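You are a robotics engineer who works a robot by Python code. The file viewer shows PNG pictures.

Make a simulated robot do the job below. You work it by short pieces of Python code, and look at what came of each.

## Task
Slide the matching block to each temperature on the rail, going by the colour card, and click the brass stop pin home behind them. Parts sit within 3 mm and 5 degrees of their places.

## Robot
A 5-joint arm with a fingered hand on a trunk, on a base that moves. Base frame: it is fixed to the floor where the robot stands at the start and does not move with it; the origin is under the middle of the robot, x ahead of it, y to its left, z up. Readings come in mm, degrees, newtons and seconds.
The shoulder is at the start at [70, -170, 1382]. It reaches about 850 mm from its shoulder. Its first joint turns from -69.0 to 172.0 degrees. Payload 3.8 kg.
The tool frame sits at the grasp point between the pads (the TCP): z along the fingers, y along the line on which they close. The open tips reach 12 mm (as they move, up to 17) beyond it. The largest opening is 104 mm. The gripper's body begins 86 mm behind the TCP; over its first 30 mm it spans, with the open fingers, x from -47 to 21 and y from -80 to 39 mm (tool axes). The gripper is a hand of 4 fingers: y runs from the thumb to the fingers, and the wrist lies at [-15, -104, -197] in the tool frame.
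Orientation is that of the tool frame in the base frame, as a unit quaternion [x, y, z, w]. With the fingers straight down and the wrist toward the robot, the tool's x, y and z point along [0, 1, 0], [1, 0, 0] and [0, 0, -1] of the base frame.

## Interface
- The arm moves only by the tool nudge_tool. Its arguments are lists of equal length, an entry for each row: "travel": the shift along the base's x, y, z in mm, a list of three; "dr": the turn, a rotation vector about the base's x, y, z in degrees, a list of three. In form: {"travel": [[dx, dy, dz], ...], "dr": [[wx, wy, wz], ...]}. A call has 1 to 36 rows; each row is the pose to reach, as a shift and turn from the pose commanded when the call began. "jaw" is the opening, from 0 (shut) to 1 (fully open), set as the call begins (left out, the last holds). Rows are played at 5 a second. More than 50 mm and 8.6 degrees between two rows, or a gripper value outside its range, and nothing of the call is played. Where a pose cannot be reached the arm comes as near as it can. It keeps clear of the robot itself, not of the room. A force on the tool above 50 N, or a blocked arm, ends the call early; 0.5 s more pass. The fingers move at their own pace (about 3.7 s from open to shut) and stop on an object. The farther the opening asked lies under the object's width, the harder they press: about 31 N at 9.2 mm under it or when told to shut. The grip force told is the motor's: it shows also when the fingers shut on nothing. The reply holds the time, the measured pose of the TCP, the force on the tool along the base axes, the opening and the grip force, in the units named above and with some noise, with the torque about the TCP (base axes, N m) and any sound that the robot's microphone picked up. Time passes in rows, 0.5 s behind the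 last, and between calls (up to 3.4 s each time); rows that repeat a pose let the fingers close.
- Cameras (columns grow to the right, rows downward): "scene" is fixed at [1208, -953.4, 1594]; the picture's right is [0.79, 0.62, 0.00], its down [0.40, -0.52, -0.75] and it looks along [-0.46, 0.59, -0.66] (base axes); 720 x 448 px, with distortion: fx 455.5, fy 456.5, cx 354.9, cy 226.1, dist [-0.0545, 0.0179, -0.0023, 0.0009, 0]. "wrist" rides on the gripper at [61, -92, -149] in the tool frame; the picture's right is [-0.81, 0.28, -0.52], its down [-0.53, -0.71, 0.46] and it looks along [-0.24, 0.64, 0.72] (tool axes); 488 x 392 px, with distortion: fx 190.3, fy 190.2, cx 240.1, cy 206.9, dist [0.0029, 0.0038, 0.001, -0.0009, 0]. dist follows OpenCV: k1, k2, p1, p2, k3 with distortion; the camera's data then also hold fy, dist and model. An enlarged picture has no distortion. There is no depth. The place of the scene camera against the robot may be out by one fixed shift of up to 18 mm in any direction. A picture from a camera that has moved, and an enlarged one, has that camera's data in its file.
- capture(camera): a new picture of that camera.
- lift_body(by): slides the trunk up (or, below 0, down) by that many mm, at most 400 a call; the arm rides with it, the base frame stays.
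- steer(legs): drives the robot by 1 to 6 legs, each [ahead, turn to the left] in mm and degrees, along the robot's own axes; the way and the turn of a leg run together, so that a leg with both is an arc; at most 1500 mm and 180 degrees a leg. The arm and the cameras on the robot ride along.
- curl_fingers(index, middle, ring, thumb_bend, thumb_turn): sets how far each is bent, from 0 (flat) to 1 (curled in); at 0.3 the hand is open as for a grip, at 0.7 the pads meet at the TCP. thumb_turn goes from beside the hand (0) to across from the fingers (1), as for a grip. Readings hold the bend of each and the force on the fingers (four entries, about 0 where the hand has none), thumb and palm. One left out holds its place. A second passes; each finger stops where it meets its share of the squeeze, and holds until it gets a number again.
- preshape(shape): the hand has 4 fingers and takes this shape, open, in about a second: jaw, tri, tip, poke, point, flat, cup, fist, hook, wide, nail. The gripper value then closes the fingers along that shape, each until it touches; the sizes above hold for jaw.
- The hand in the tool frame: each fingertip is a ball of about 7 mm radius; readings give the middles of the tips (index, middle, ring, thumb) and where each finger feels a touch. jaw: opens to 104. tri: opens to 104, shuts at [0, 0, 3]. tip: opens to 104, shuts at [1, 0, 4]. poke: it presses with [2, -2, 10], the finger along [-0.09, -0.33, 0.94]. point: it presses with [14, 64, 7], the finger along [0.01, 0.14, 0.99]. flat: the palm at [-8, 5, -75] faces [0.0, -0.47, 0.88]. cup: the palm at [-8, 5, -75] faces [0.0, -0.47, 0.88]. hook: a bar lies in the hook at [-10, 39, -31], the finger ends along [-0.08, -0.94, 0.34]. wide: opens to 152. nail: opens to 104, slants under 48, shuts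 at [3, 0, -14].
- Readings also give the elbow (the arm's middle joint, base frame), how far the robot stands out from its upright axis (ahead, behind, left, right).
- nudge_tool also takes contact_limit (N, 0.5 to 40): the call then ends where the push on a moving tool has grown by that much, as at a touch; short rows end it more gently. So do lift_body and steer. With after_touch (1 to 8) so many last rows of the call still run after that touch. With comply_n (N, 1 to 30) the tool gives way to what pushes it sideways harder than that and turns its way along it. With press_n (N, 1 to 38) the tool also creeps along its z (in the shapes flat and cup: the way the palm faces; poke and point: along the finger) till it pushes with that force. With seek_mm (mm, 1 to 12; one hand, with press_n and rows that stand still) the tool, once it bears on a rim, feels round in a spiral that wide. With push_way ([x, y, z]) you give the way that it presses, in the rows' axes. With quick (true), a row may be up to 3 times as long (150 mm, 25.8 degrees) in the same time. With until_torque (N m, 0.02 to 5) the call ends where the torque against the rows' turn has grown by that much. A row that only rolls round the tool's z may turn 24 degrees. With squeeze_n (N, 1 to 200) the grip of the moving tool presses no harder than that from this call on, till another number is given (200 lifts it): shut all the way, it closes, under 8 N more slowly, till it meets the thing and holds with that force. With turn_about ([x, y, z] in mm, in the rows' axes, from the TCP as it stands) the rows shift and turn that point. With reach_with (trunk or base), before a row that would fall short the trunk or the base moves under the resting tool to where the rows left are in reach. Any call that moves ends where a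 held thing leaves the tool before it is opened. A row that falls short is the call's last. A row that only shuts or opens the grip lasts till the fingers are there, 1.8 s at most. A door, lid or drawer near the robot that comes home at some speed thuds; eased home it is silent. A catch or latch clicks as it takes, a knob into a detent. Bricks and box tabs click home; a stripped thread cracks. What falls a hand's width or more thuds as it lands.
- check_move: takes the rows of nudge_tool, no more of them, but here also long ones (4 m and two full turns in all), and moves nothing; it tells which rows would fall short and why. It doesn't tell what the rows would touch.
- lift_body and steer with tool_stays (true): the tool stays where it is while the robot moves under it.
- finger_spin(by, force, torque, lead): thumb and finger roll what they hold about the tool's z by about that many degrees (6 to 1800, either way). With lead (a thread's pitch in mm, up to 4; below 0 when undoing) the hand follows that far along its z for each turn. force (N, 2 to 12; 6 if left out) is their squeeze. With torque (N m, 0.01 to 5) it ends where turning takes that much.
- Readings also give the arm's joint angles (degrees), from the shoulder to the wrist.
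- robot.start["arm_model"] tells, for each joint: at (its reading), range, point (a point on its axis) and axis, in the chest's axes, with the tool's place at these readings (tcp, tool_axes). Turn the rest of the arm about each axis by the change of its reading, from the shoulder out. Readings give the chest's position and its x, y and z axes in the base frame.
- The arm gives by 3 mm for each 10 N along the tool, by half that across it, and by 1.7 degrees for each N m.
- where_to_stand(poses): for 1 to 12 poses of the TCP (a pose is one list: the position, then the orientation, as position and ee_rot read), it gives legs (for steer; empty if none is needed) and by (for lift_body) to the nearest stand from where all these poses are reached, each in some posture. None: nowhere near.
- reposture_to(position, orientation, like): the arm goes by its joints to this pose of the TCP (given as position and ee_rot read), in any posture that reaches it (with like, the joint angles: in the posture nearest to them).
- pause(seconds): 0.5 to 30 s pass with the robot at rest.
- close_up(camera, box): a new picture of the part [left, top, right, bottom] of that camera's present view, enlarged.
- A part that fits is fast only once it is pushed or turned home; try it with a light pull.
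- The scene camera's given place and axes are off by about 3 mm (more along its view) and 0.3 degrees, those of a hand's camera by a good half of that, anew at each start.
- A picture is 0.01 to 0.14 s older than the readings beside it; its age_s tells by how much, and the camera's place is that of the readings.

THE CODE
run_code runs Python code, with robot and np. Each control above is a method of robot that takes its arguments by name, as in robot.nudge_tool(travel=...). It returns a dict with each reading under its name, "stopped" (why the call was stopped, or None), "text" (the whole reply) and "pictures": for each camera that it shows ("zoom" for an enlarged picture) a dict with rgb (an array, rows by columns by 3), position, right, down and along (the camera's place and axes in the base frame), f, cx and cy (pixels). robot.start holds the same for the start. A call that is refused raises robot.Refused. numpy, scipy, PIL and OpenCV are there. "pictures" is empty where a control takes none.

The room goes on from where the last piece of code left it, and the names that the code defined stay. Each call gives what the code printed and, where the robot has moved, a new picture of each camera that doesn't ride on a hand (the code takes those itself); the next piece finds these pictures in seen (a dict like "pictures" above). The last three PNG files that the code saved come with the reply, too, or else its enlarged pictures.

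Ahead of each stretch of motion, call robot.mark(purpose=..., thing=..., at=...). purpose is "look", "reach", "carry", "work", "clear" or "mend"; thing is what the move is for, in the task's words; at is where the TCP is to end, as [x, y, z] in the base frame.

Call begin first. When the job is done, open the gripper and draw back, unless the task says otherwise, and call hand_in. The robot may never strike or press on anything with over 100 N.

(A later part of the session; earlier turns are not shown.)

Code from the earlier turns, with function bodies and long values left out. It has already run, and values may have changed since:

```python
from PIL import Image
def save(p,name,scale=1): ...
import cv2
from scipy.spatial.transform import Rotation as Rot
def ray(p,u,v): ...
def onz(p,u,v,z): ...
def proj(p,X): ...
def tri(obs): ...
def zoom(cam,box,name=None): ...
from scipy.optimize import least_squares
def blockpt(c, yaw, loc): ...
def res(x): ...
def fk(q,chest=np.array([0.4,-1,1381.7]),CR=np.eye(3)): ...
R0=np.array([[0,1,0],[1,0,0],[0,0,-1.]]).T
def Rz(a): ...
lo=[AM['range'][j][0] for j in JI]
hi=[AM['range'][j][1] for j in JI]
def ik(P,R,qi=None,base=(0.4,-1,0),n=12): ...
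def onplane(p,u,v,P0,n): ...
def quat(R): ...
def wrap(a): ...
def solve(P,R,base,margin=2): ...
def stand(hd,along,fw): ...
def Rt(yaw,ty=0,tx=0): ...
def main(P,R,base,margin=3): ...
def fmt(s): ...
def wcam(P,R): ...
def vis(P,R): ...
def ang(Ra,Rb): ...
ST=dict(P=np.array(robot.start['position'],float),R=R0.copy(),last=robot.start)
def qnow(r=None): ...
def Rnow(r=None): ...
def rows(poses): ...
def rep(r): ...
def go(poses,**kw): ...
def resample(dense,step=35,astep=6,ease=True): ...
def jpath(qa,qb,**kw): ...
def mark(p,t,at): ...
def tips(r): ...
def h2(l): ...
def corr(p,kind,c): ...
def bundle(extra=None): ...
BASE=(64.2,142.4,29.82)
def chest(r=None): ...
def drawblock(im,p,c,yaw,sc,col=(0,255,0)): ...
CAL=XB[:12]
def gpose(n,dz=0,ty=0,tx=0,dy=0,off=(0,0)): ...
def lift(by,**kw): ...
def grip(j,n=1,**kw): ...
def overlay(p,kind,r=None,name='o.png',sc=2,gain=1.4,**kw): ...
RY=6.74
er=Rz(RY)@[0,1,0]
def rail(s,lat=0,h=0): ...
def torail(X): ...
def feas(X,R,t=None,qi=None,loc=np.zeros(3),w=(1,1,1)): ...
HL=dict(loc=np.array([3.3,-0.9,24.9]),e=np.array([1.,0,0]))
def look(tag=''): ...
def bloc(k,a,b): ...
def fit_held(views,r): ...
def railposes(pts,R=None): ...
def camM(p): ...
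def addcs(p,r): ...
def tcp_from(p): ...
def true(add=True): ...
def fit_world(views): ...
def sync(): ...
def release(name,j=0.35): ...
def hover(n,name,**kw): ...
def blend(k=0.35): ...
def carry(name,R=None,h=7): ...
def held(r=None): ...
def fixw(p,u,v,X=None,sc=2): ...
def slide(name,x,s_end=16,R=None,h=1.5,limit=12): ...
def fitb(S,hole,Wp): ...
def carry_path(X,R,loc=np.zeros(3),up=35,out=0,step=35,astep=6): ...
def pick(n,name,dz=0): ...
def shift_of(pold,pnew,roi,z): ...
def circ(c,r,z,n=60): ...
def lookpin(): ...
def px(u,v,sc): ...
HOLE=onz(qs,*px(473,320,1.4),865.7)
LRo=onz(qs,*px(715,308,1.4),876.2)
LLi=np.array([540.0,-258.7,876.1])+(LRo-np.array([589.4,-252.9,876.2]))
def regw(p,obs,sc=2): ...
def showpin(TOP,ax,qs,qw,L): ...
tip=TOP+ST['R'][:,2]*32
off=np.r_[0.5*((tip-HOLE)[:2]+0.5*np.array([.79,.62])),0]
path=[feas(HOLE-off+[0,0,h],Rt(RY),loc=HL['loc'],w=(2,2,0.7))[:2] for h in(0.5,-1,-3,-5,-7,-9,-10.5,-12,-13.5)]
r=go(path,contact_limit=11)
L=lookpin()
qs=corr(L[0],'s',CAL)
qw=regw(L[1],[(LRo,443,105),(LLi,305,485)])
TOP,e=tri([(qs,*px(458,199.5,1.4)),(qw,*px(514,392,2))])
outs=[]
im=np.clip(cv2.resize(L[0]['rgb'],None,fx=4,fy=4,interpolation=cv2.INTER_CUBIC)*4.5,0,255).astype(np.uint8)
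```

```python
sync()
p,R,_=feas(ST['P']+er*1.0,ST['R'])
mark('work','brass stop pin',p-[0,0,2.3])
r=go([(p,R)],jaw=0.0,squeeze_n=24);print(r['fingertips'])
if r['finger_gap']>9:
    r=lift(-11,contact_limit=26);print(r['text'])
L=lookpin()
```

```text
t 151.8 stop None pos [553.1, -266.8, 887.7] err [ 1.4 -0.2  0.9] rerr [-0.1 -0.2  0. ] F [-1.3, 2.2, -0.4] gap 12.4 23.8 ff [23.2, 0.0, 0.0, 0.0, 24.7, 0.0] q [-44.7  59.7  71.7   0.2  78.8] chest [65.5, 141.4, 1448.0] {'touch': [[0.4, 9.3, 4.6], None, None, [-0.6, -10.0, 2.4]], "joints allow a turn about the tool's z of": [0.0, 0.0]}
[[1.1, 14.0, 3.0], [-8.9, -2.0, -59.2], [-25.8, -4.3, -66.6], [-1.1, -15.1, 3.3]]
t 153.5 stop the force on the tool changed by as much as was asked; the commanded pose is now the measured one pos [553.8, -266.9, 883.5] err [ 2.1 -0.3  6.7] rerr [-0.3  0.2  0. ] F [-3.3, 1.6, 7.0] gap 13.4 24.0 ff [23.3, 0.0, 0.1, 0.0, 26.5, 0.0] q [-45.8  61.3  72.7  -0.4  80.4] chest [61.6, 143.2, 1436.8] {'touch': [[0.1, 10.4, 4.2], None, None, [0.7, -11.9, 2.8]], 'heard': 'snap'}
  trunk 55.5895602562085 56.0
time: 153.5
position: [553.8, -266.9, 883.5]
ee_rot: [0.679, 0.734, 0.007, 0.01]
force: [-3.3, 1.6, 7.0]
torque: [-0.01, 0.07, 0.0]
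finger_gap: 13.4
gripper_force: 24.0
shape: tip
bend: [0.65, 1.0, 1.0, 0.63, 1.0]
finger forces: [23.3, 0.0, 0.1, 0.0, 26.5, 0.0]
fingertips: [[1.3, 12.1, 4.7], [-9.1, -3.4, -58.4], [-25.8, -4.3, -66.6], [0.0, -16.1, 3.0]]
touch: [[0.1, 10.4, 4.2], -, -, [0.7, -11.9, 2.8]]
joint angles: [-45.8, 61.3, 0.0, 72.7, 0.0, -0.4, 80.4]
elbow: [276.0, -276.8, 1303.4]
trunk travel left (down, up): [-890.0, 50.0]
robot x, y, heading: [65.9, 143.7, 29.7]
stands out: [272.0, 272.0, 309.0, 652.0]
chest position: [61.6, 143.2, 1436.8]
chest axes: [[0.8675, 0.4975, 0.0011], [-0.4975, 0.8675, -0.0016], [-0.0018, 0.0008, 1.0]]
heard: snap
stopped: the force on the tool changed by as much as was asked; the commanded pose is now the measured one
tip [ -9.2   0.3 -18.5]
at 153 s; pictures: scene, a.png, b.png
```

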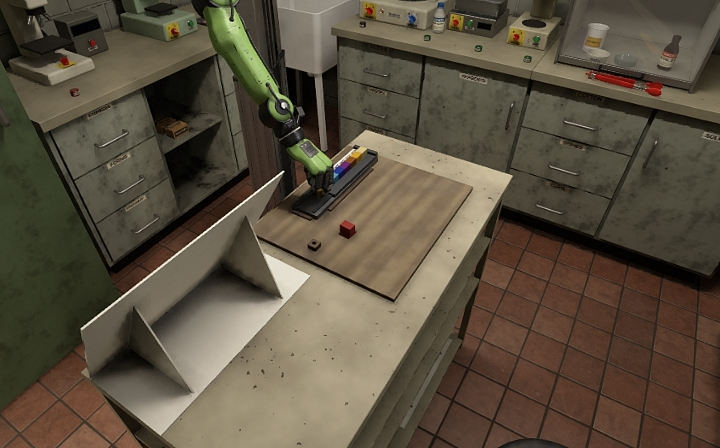

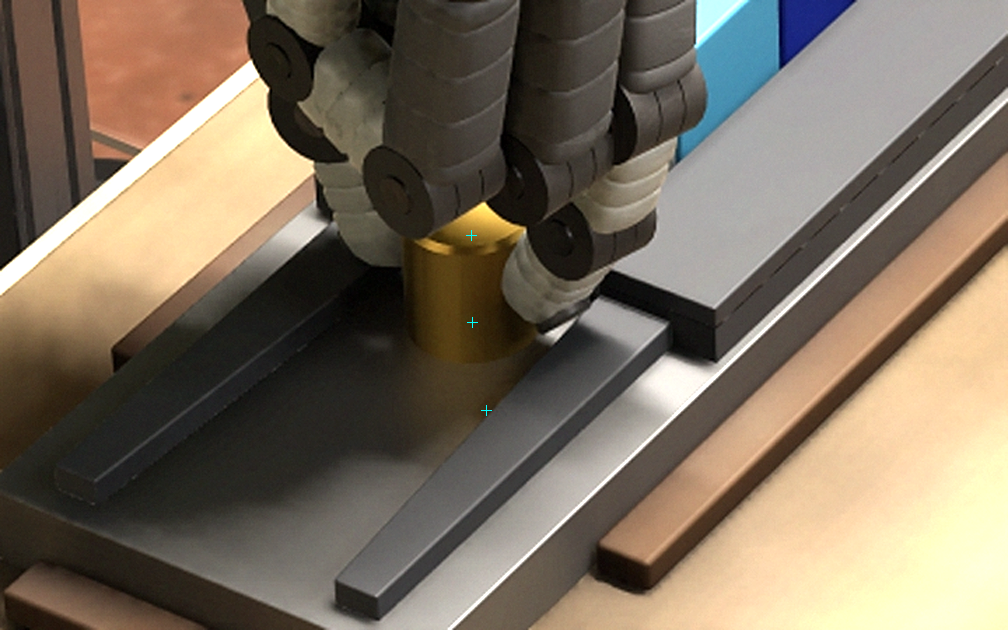

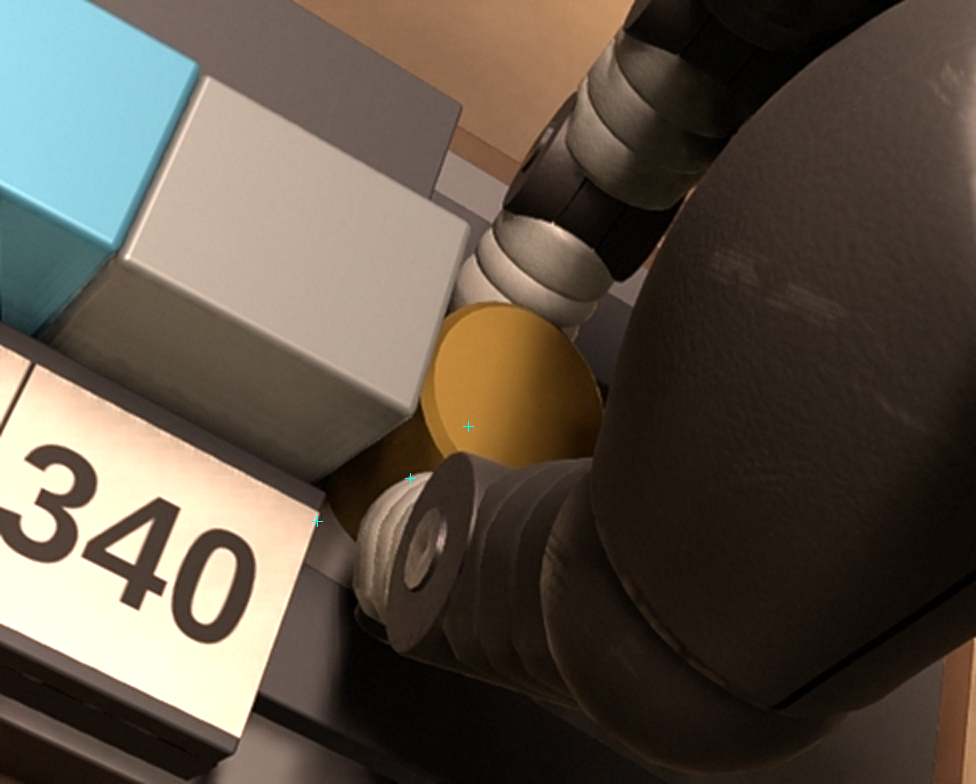

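```python
sync();Lsnap=L
mark('work','brass stop pin',ST['P']+[0,0,1])
r=lift(3.3,contact_limit=11)
L=lookpin()
```

```text
t 154.4 stop None pos [553.9, -267.6, 883.6] err [-0.2 -1.1 -3.1] rerr [-0.  -0.1 -0.2] F [-2.6, 1.5, -0.3] gap 13.6 23.7 ff [22.7, 0.0, 0.1, 0.0, 24.9, 0.0] q [-45.4  60.7  72.4  -0.4  79.8] chest [63.5, 142.4, 1442.6] {'touch': [[0.0, 10.5, 4.0], None, None, [1.3, -10.1, 2.2]]}
  trunk 58.8895602562085 60.0
tip [-9.5  2.6 -8.6]
at 154 s; pictures: scene, a.png, b.png
```

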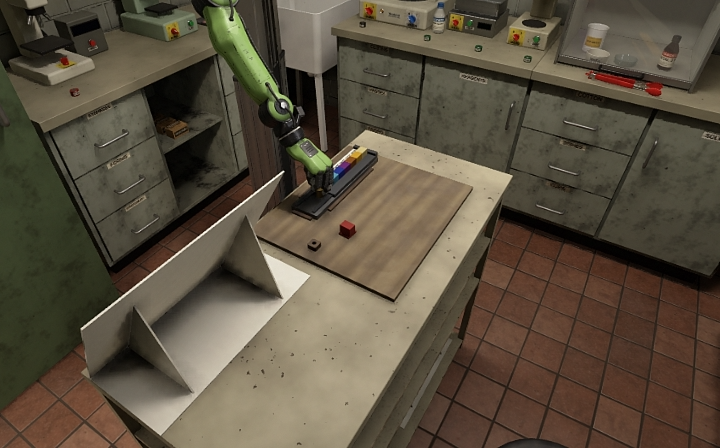

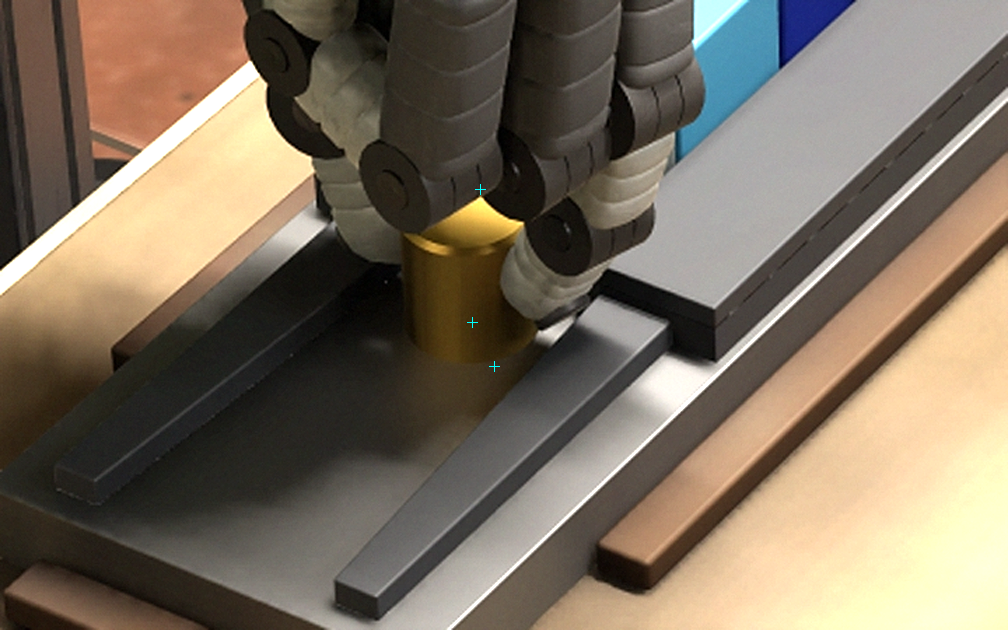

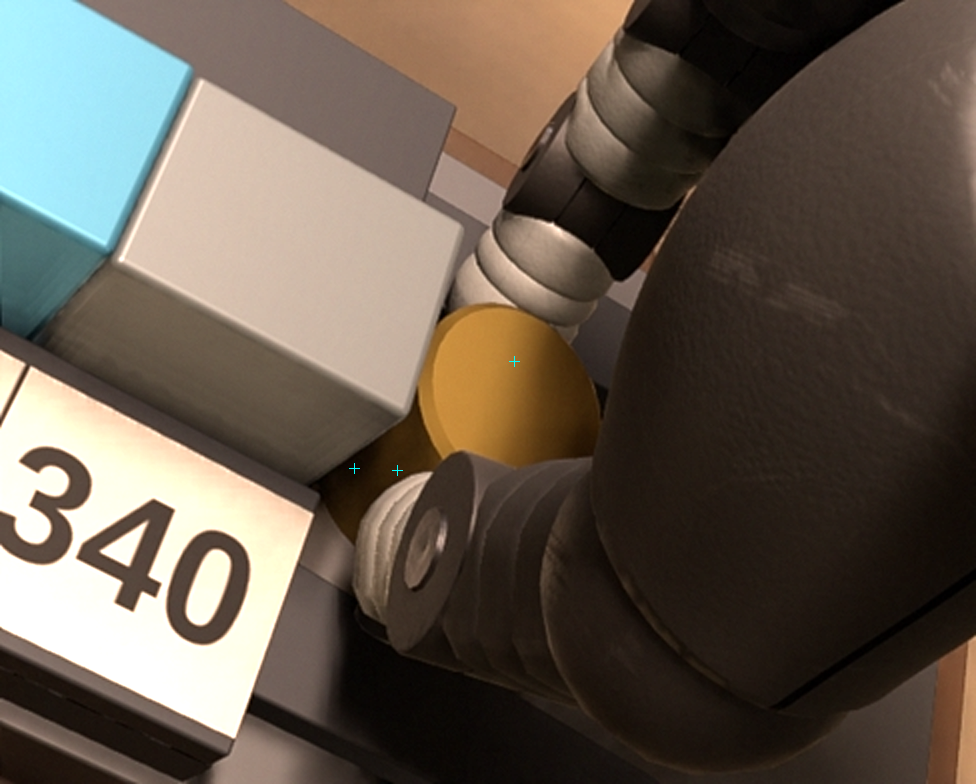

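```python
r=lift(2.0,contact_limit=4)
L=lookpin()
print(shift_of(Lsnap[0],L[0],(295,172,355,260),880))
```

```text
t 155.4 stop the force on the tool changed by as much as was asked; the commanded pose is now the measured one pos [553.4, -267.8, 884.0] err [-0.7 -1.3 -2.7] rerr [ 0.1  0.1 -0.2] F [0.3, 2.0, -3.9] gap 13.5 23.4 ff [23.4, 0.0, 0.0, 0.1, 22.8, 0.0] q [-45.7  60.9  72.5  -0.4  80.1] chest [65.8, 143.5, 1442.6] {'touch': [[0.6, 10.4, 4.4], None, None, [1.1, -10.1, 2.9]]}
  trunk 58.8895602562085 60.0
tip [-9.5  2.6 -8.6]
(array([-0.1, -0.5,  0. ]), 0.9753600358963013)
at 155 s; pictures: scene, a.png, b.png
```

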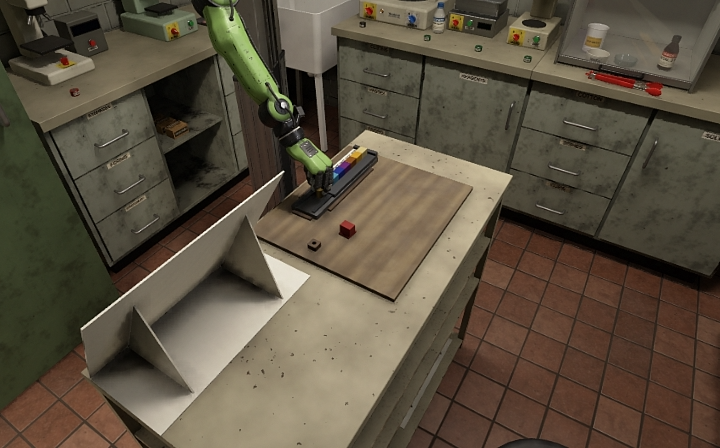

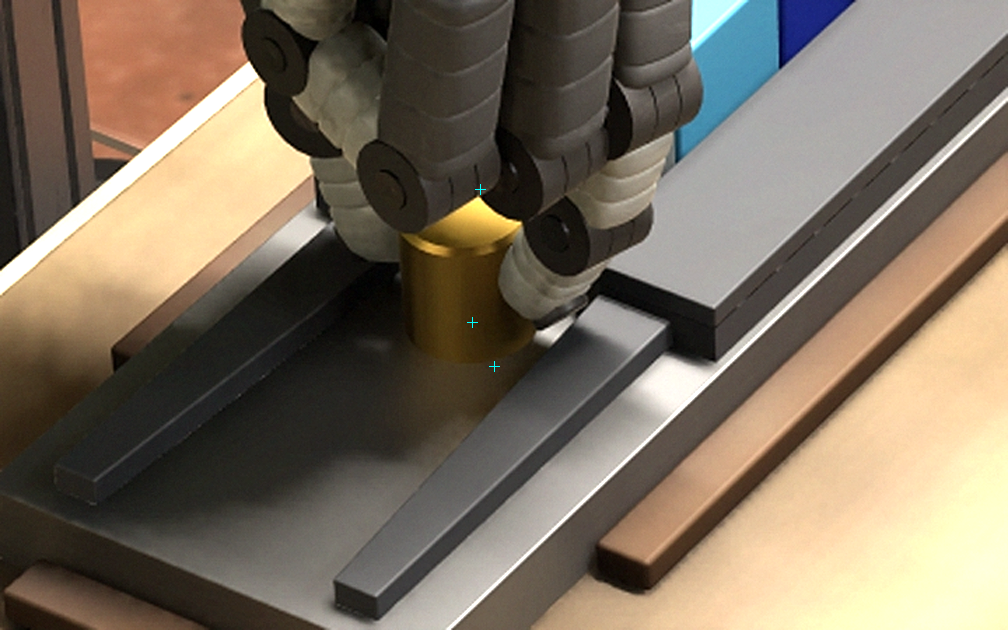

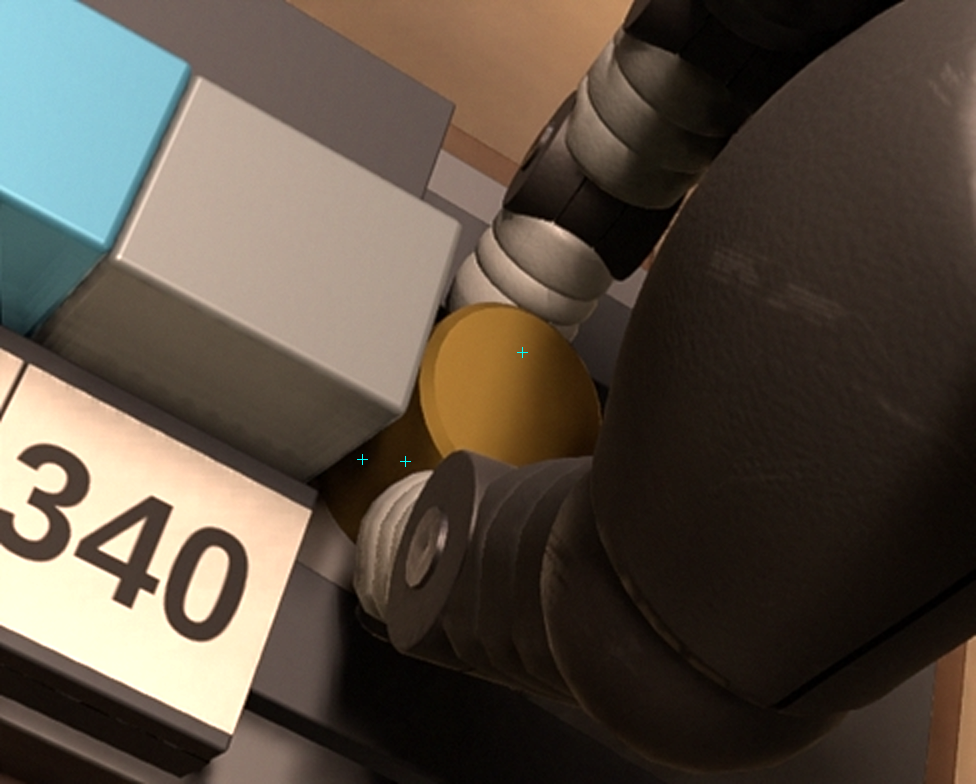

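```python
ST['t']=60.3;sync()
pE,RE,qE=feas(np.array([490,-262,1000.]),Rt(-5))
print(pE,qE,Rot.from_matrix(RE@R0.T).as_rotvec(degrees=True))
def retreat():
    ch,CR=chest();q=feas(ST['P'],ST['R'])[2];qa=q.copy();Xa=ST['P'];dense=[]
    for s in np.linspace(0,1,100):
        Xs=(1-s)**2*Xa+2*s*(1-s)*(Xa+[0,-4,60])+s*s*pE;qj=qa+(qE-qa)*s;Rj=fk(qj,ch,CR)[1]
        def f(q):
            p,Rr,_=fk(q,ch,CR);return np.r_[p-Xs,Rot.from_matrix(Rj.T@Rr).as_rotvec(degrees=True),(q-qj)*0.3]
        q=least_squares(f,qj,bounds=(np.array(lo)+.5,np.array(hi)-.5)).x;dense.append(fk(q,ch,CR)[:2])
    return resample(dense,25,5)
path=retreat();print([(torail(p).round().tolist(),Rot.from_matrix(R@ST['R'].T).as_rotvec(degrees=True).round().tolist()) for p,R in path])
c=robot.check_move(**rows(path));print(c['text'])
```

```text
[ 490. -262. 1000.] [-65.   79.8  57.2  56.5 113.1] [32.5 23.3 12.7]
[([-12.0, -1.0, 24.0], [2.0, 0.0, 1.0]), ([-13.0, -2.0, 34.0], [5.0, 1.0, 2.0]), ([-13.0, -5.0, 49.0], [9.0, 4.0, 4.0]), ([-12.0, -9.0, 60.0], [12.0, 6.0, 5.0]), ([-11.0, -14.0, 73.0], [16.0, 8.0, 6.0]), ([-10.0, -22.0, 86.0], [20.0, 11.0, 7.0]), ([-7.0, -30.0, 99.0], [23.0, 15.0, 8.0]), ([-5.0, -40.0, 111.0], [26.0, 18.0, 8.0]), ([-2.0, -50.0, 123.0], [29.0, 22.0, 9.0]), ([0.0, -58.0, 131.0], [31.0, 24.0, 9.0]), ([1.0, -62.0, 134.0], [32.0, 26.0, 9.0])]
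every row is in reach
fingertips at the last pose, as now bent (base frame): [[501.0, -254.0, 995.0], [514.0, -297.0, 1042.0], [518.0, -315.0, 1038.0], [475.0, -265.0, 1004.0]]
at 155 s; pictures: scene
```

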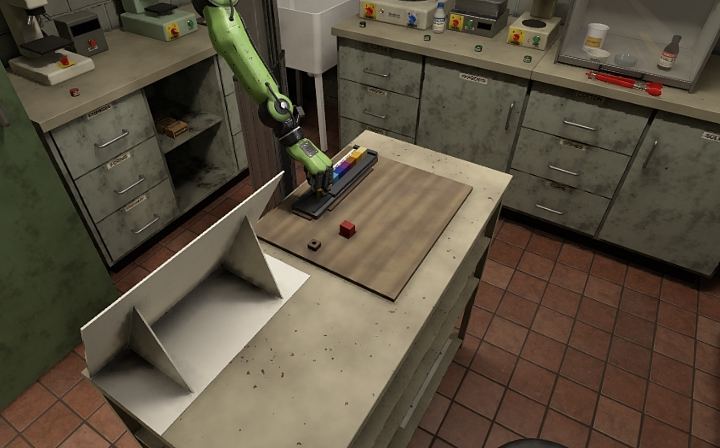

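```python
m=main(np.array([575,-90,878.]),Rt(RY),BASE,1);print(fmt(m))
Pend=np.array([575,-90,878+100-m[0]])
mark('clear','brass stop pin',Pend)
r=grip(0.31)
if r['finger_gap']>25:
    r=lift(40);sync()
    path=carry_path(np.array([575,-90,878+ST['t']-m[0]]),Rt(RY),up=0,out=50,step=30,astep=6)
    print([(torail(p).round().tolist(),round(ang(R,ST['R']))) for p,R in path])
    c=robot.check_move(**rows(path));print(c['text'])
    if 'every row' in c['text']: r=go(path,jaw=1.0)
F1=zoom('scene',[284,140,404,225],'a.png')
F2=zoom('scene',[292,176,352,214]);qs=corr(F2,'s',CAL)
im=np.clip(cv2.resize(F2['rgb'],None,fx=1.5,fy=1.5,interpolation=cv2.INTER_CUBIC)*1.8,0,255).astype(np.uint8)
for r_,z in[(10.4,0),(9.4,22)]: cv2.polylines(im,[((proj(qs,circ(HOLE,r_,HOLE[2]+z))+.5)*1.5-.5).round().astype(int)],True,(0,255,0),1)
Image.fromarray(im).save('b.png')
F3=zoom('scene',[318,140,390,185],'c.png')
```

```text
(-44, [-54, 83, 112, -36, 102], 0.73)
t 157.3 stop None pos [553.6, -269.3, 884.3] err [ 0.8 -1.5  0.7] rerr [ 0.  -0.2 -0. ] F [-0.1, 0.0, 0.1] gap 31.9 0.2 ff [0.0, 0.0, 0.0, 0.1, 0.1, 0.0] q [-45.6  60.9  72.5  -0.3  80. ] chest [65.6, 143.2, 1442.6] {'mean force': [-0.19, 0.51, -0.27], "joints allow a turn about the tool's z of": [0.0, 0.0]}
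t 158.5 stop None pos [552.7, -266.9, 925.4] err [-0.1  0.9  1.8] rerr [ 0.1  0.  -0. ] F [0.3, -0.1, 0.4] gap 32.0 0.0 ff [0.1, 0.0, 0.1, 0.1, 0.1, 0.0] q [-45.7  60.9  72.5  -0.4  80.1] chest [65.2, 142.9, 1482.1] {}
  trunk 100.3 100.0
  max dq 0.7 end tilt err 0.0
[([-10.0, 1.0, 69.0], 1), ([1.0, 5.0, 84.0], 4), ([22.0, 11.0, 98.0], 6), ([45.0, 17.0, 109.0], 7), ([68.0, 22.0, 119.0], 8), ([91.0, 27.0, 128.0], 7), ([116.0, 33.0, 138.0], 5), ([138.0, 37.0, 147.0], 3), ([156.0, 41.0, 154.0], 3), ([162.0, 42.0, 157.0], 3)]
every row is in reach
fingertips at the last pose, as now bent (base frame): [[597.0, -87.0, 1019.0], [572.0, -98.0, 1070.0], [570.0, -115.0, 1079.0], [551.0, -92.0, 1020.0]]
t 160.8 stop None pos [574.6, -89.9, 1021.7] err [-0.4  0.1 -0.8] rerr [-0.3 -0.   0.1] F [-0.5, 0.6, 0.2] gap 104.0 0.0 ff [0.1, 0.0, 0.0, 0.0, 0.0, 0.1] q [-53.7  83.4 112.3 -36.3 101.8] chest [64.7, 142.4, 1481.0] {"joints allow a turn about the tool's z of": [0.0, 0.0]}
at 161 s; pictures: scene, a.png, b.png, c.png
```

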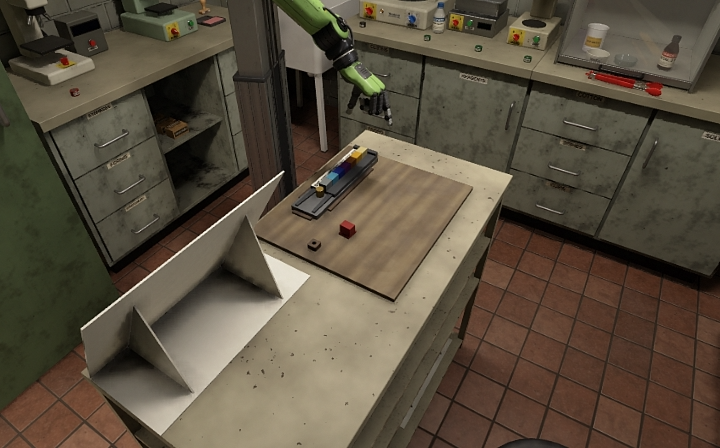

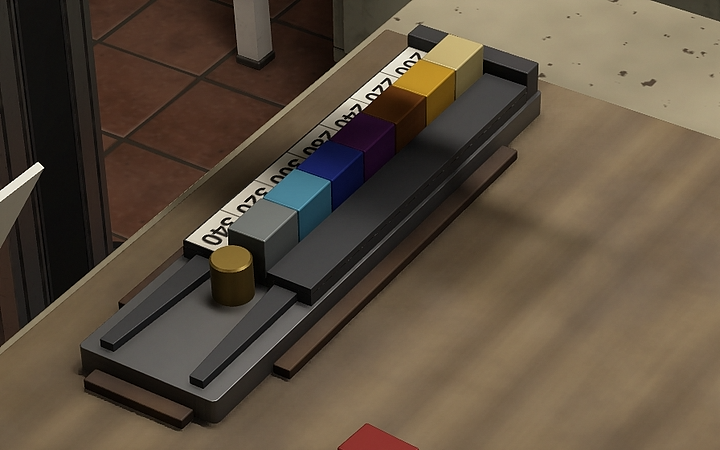

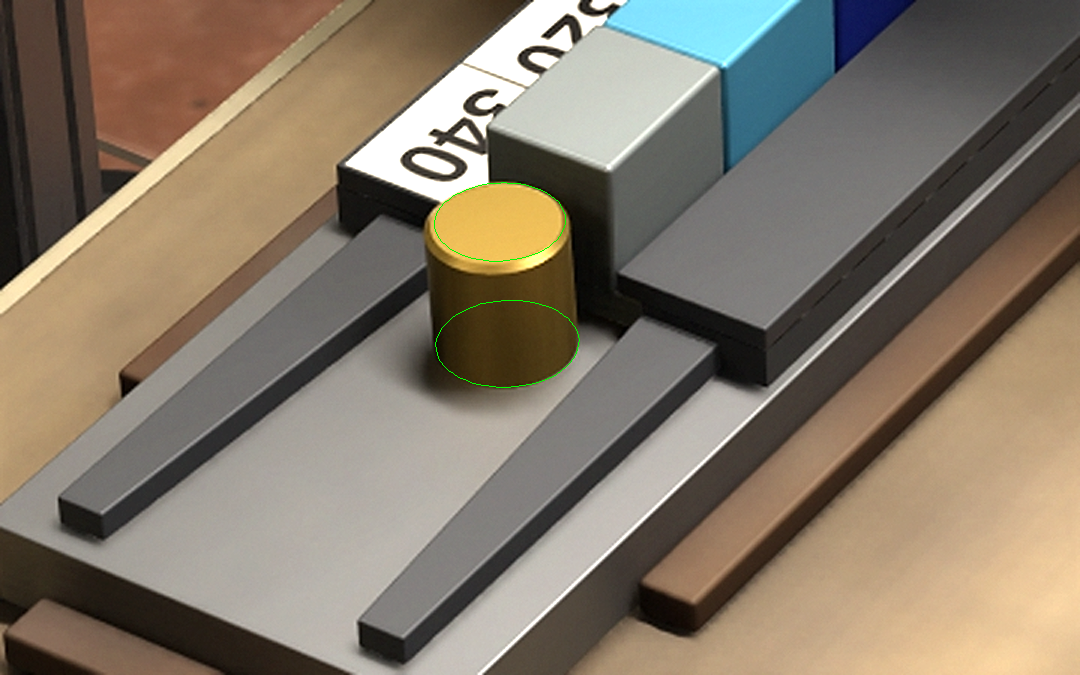

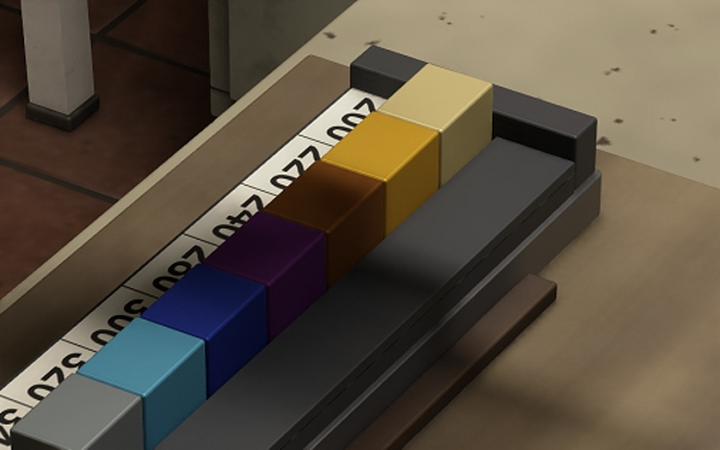

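```python
q=corr(F3,'s',CAL)
bl=np.array([torail(onz(q,u,v,893.3)) for u,v in[(493,83),(440,132),(385,181),(327,232),(267,285),(206,340),(142,396)]])
lb=np.array([torail(onz(q,u,v,876.4)) for u,v in[(351,89),(297,135),(241,184),(183,234),(123,286),(62,339),(0,394)]])
print(bl);print('offset to labels',bl[:,0]-lb[:,0]);print('yaw',np.degrees(np.arctan2(np.diff(bl[:,1]),30)))
```

```text
[[211.6  10.8  27.4]
 [181.5  11.1  27.4]
 [151.9  11.   27.4]
 [122.   10.7  27.4]
 [ 91.9  10.4  27.4]
 [ 61.8  10.4  27.4]
 [ 31.8  10.   27.4]]
offset to labels [ 0.7 -0.2  0.3  0.2  0.2 -0.2 -0.4]
yaw [ 0.6 -0.3 -0.6 -0.5  0.  -0.8]
at 161 s; pictures: none, as the robot has not moved
```

Request:
hand_in()

```text
Handed in.
```

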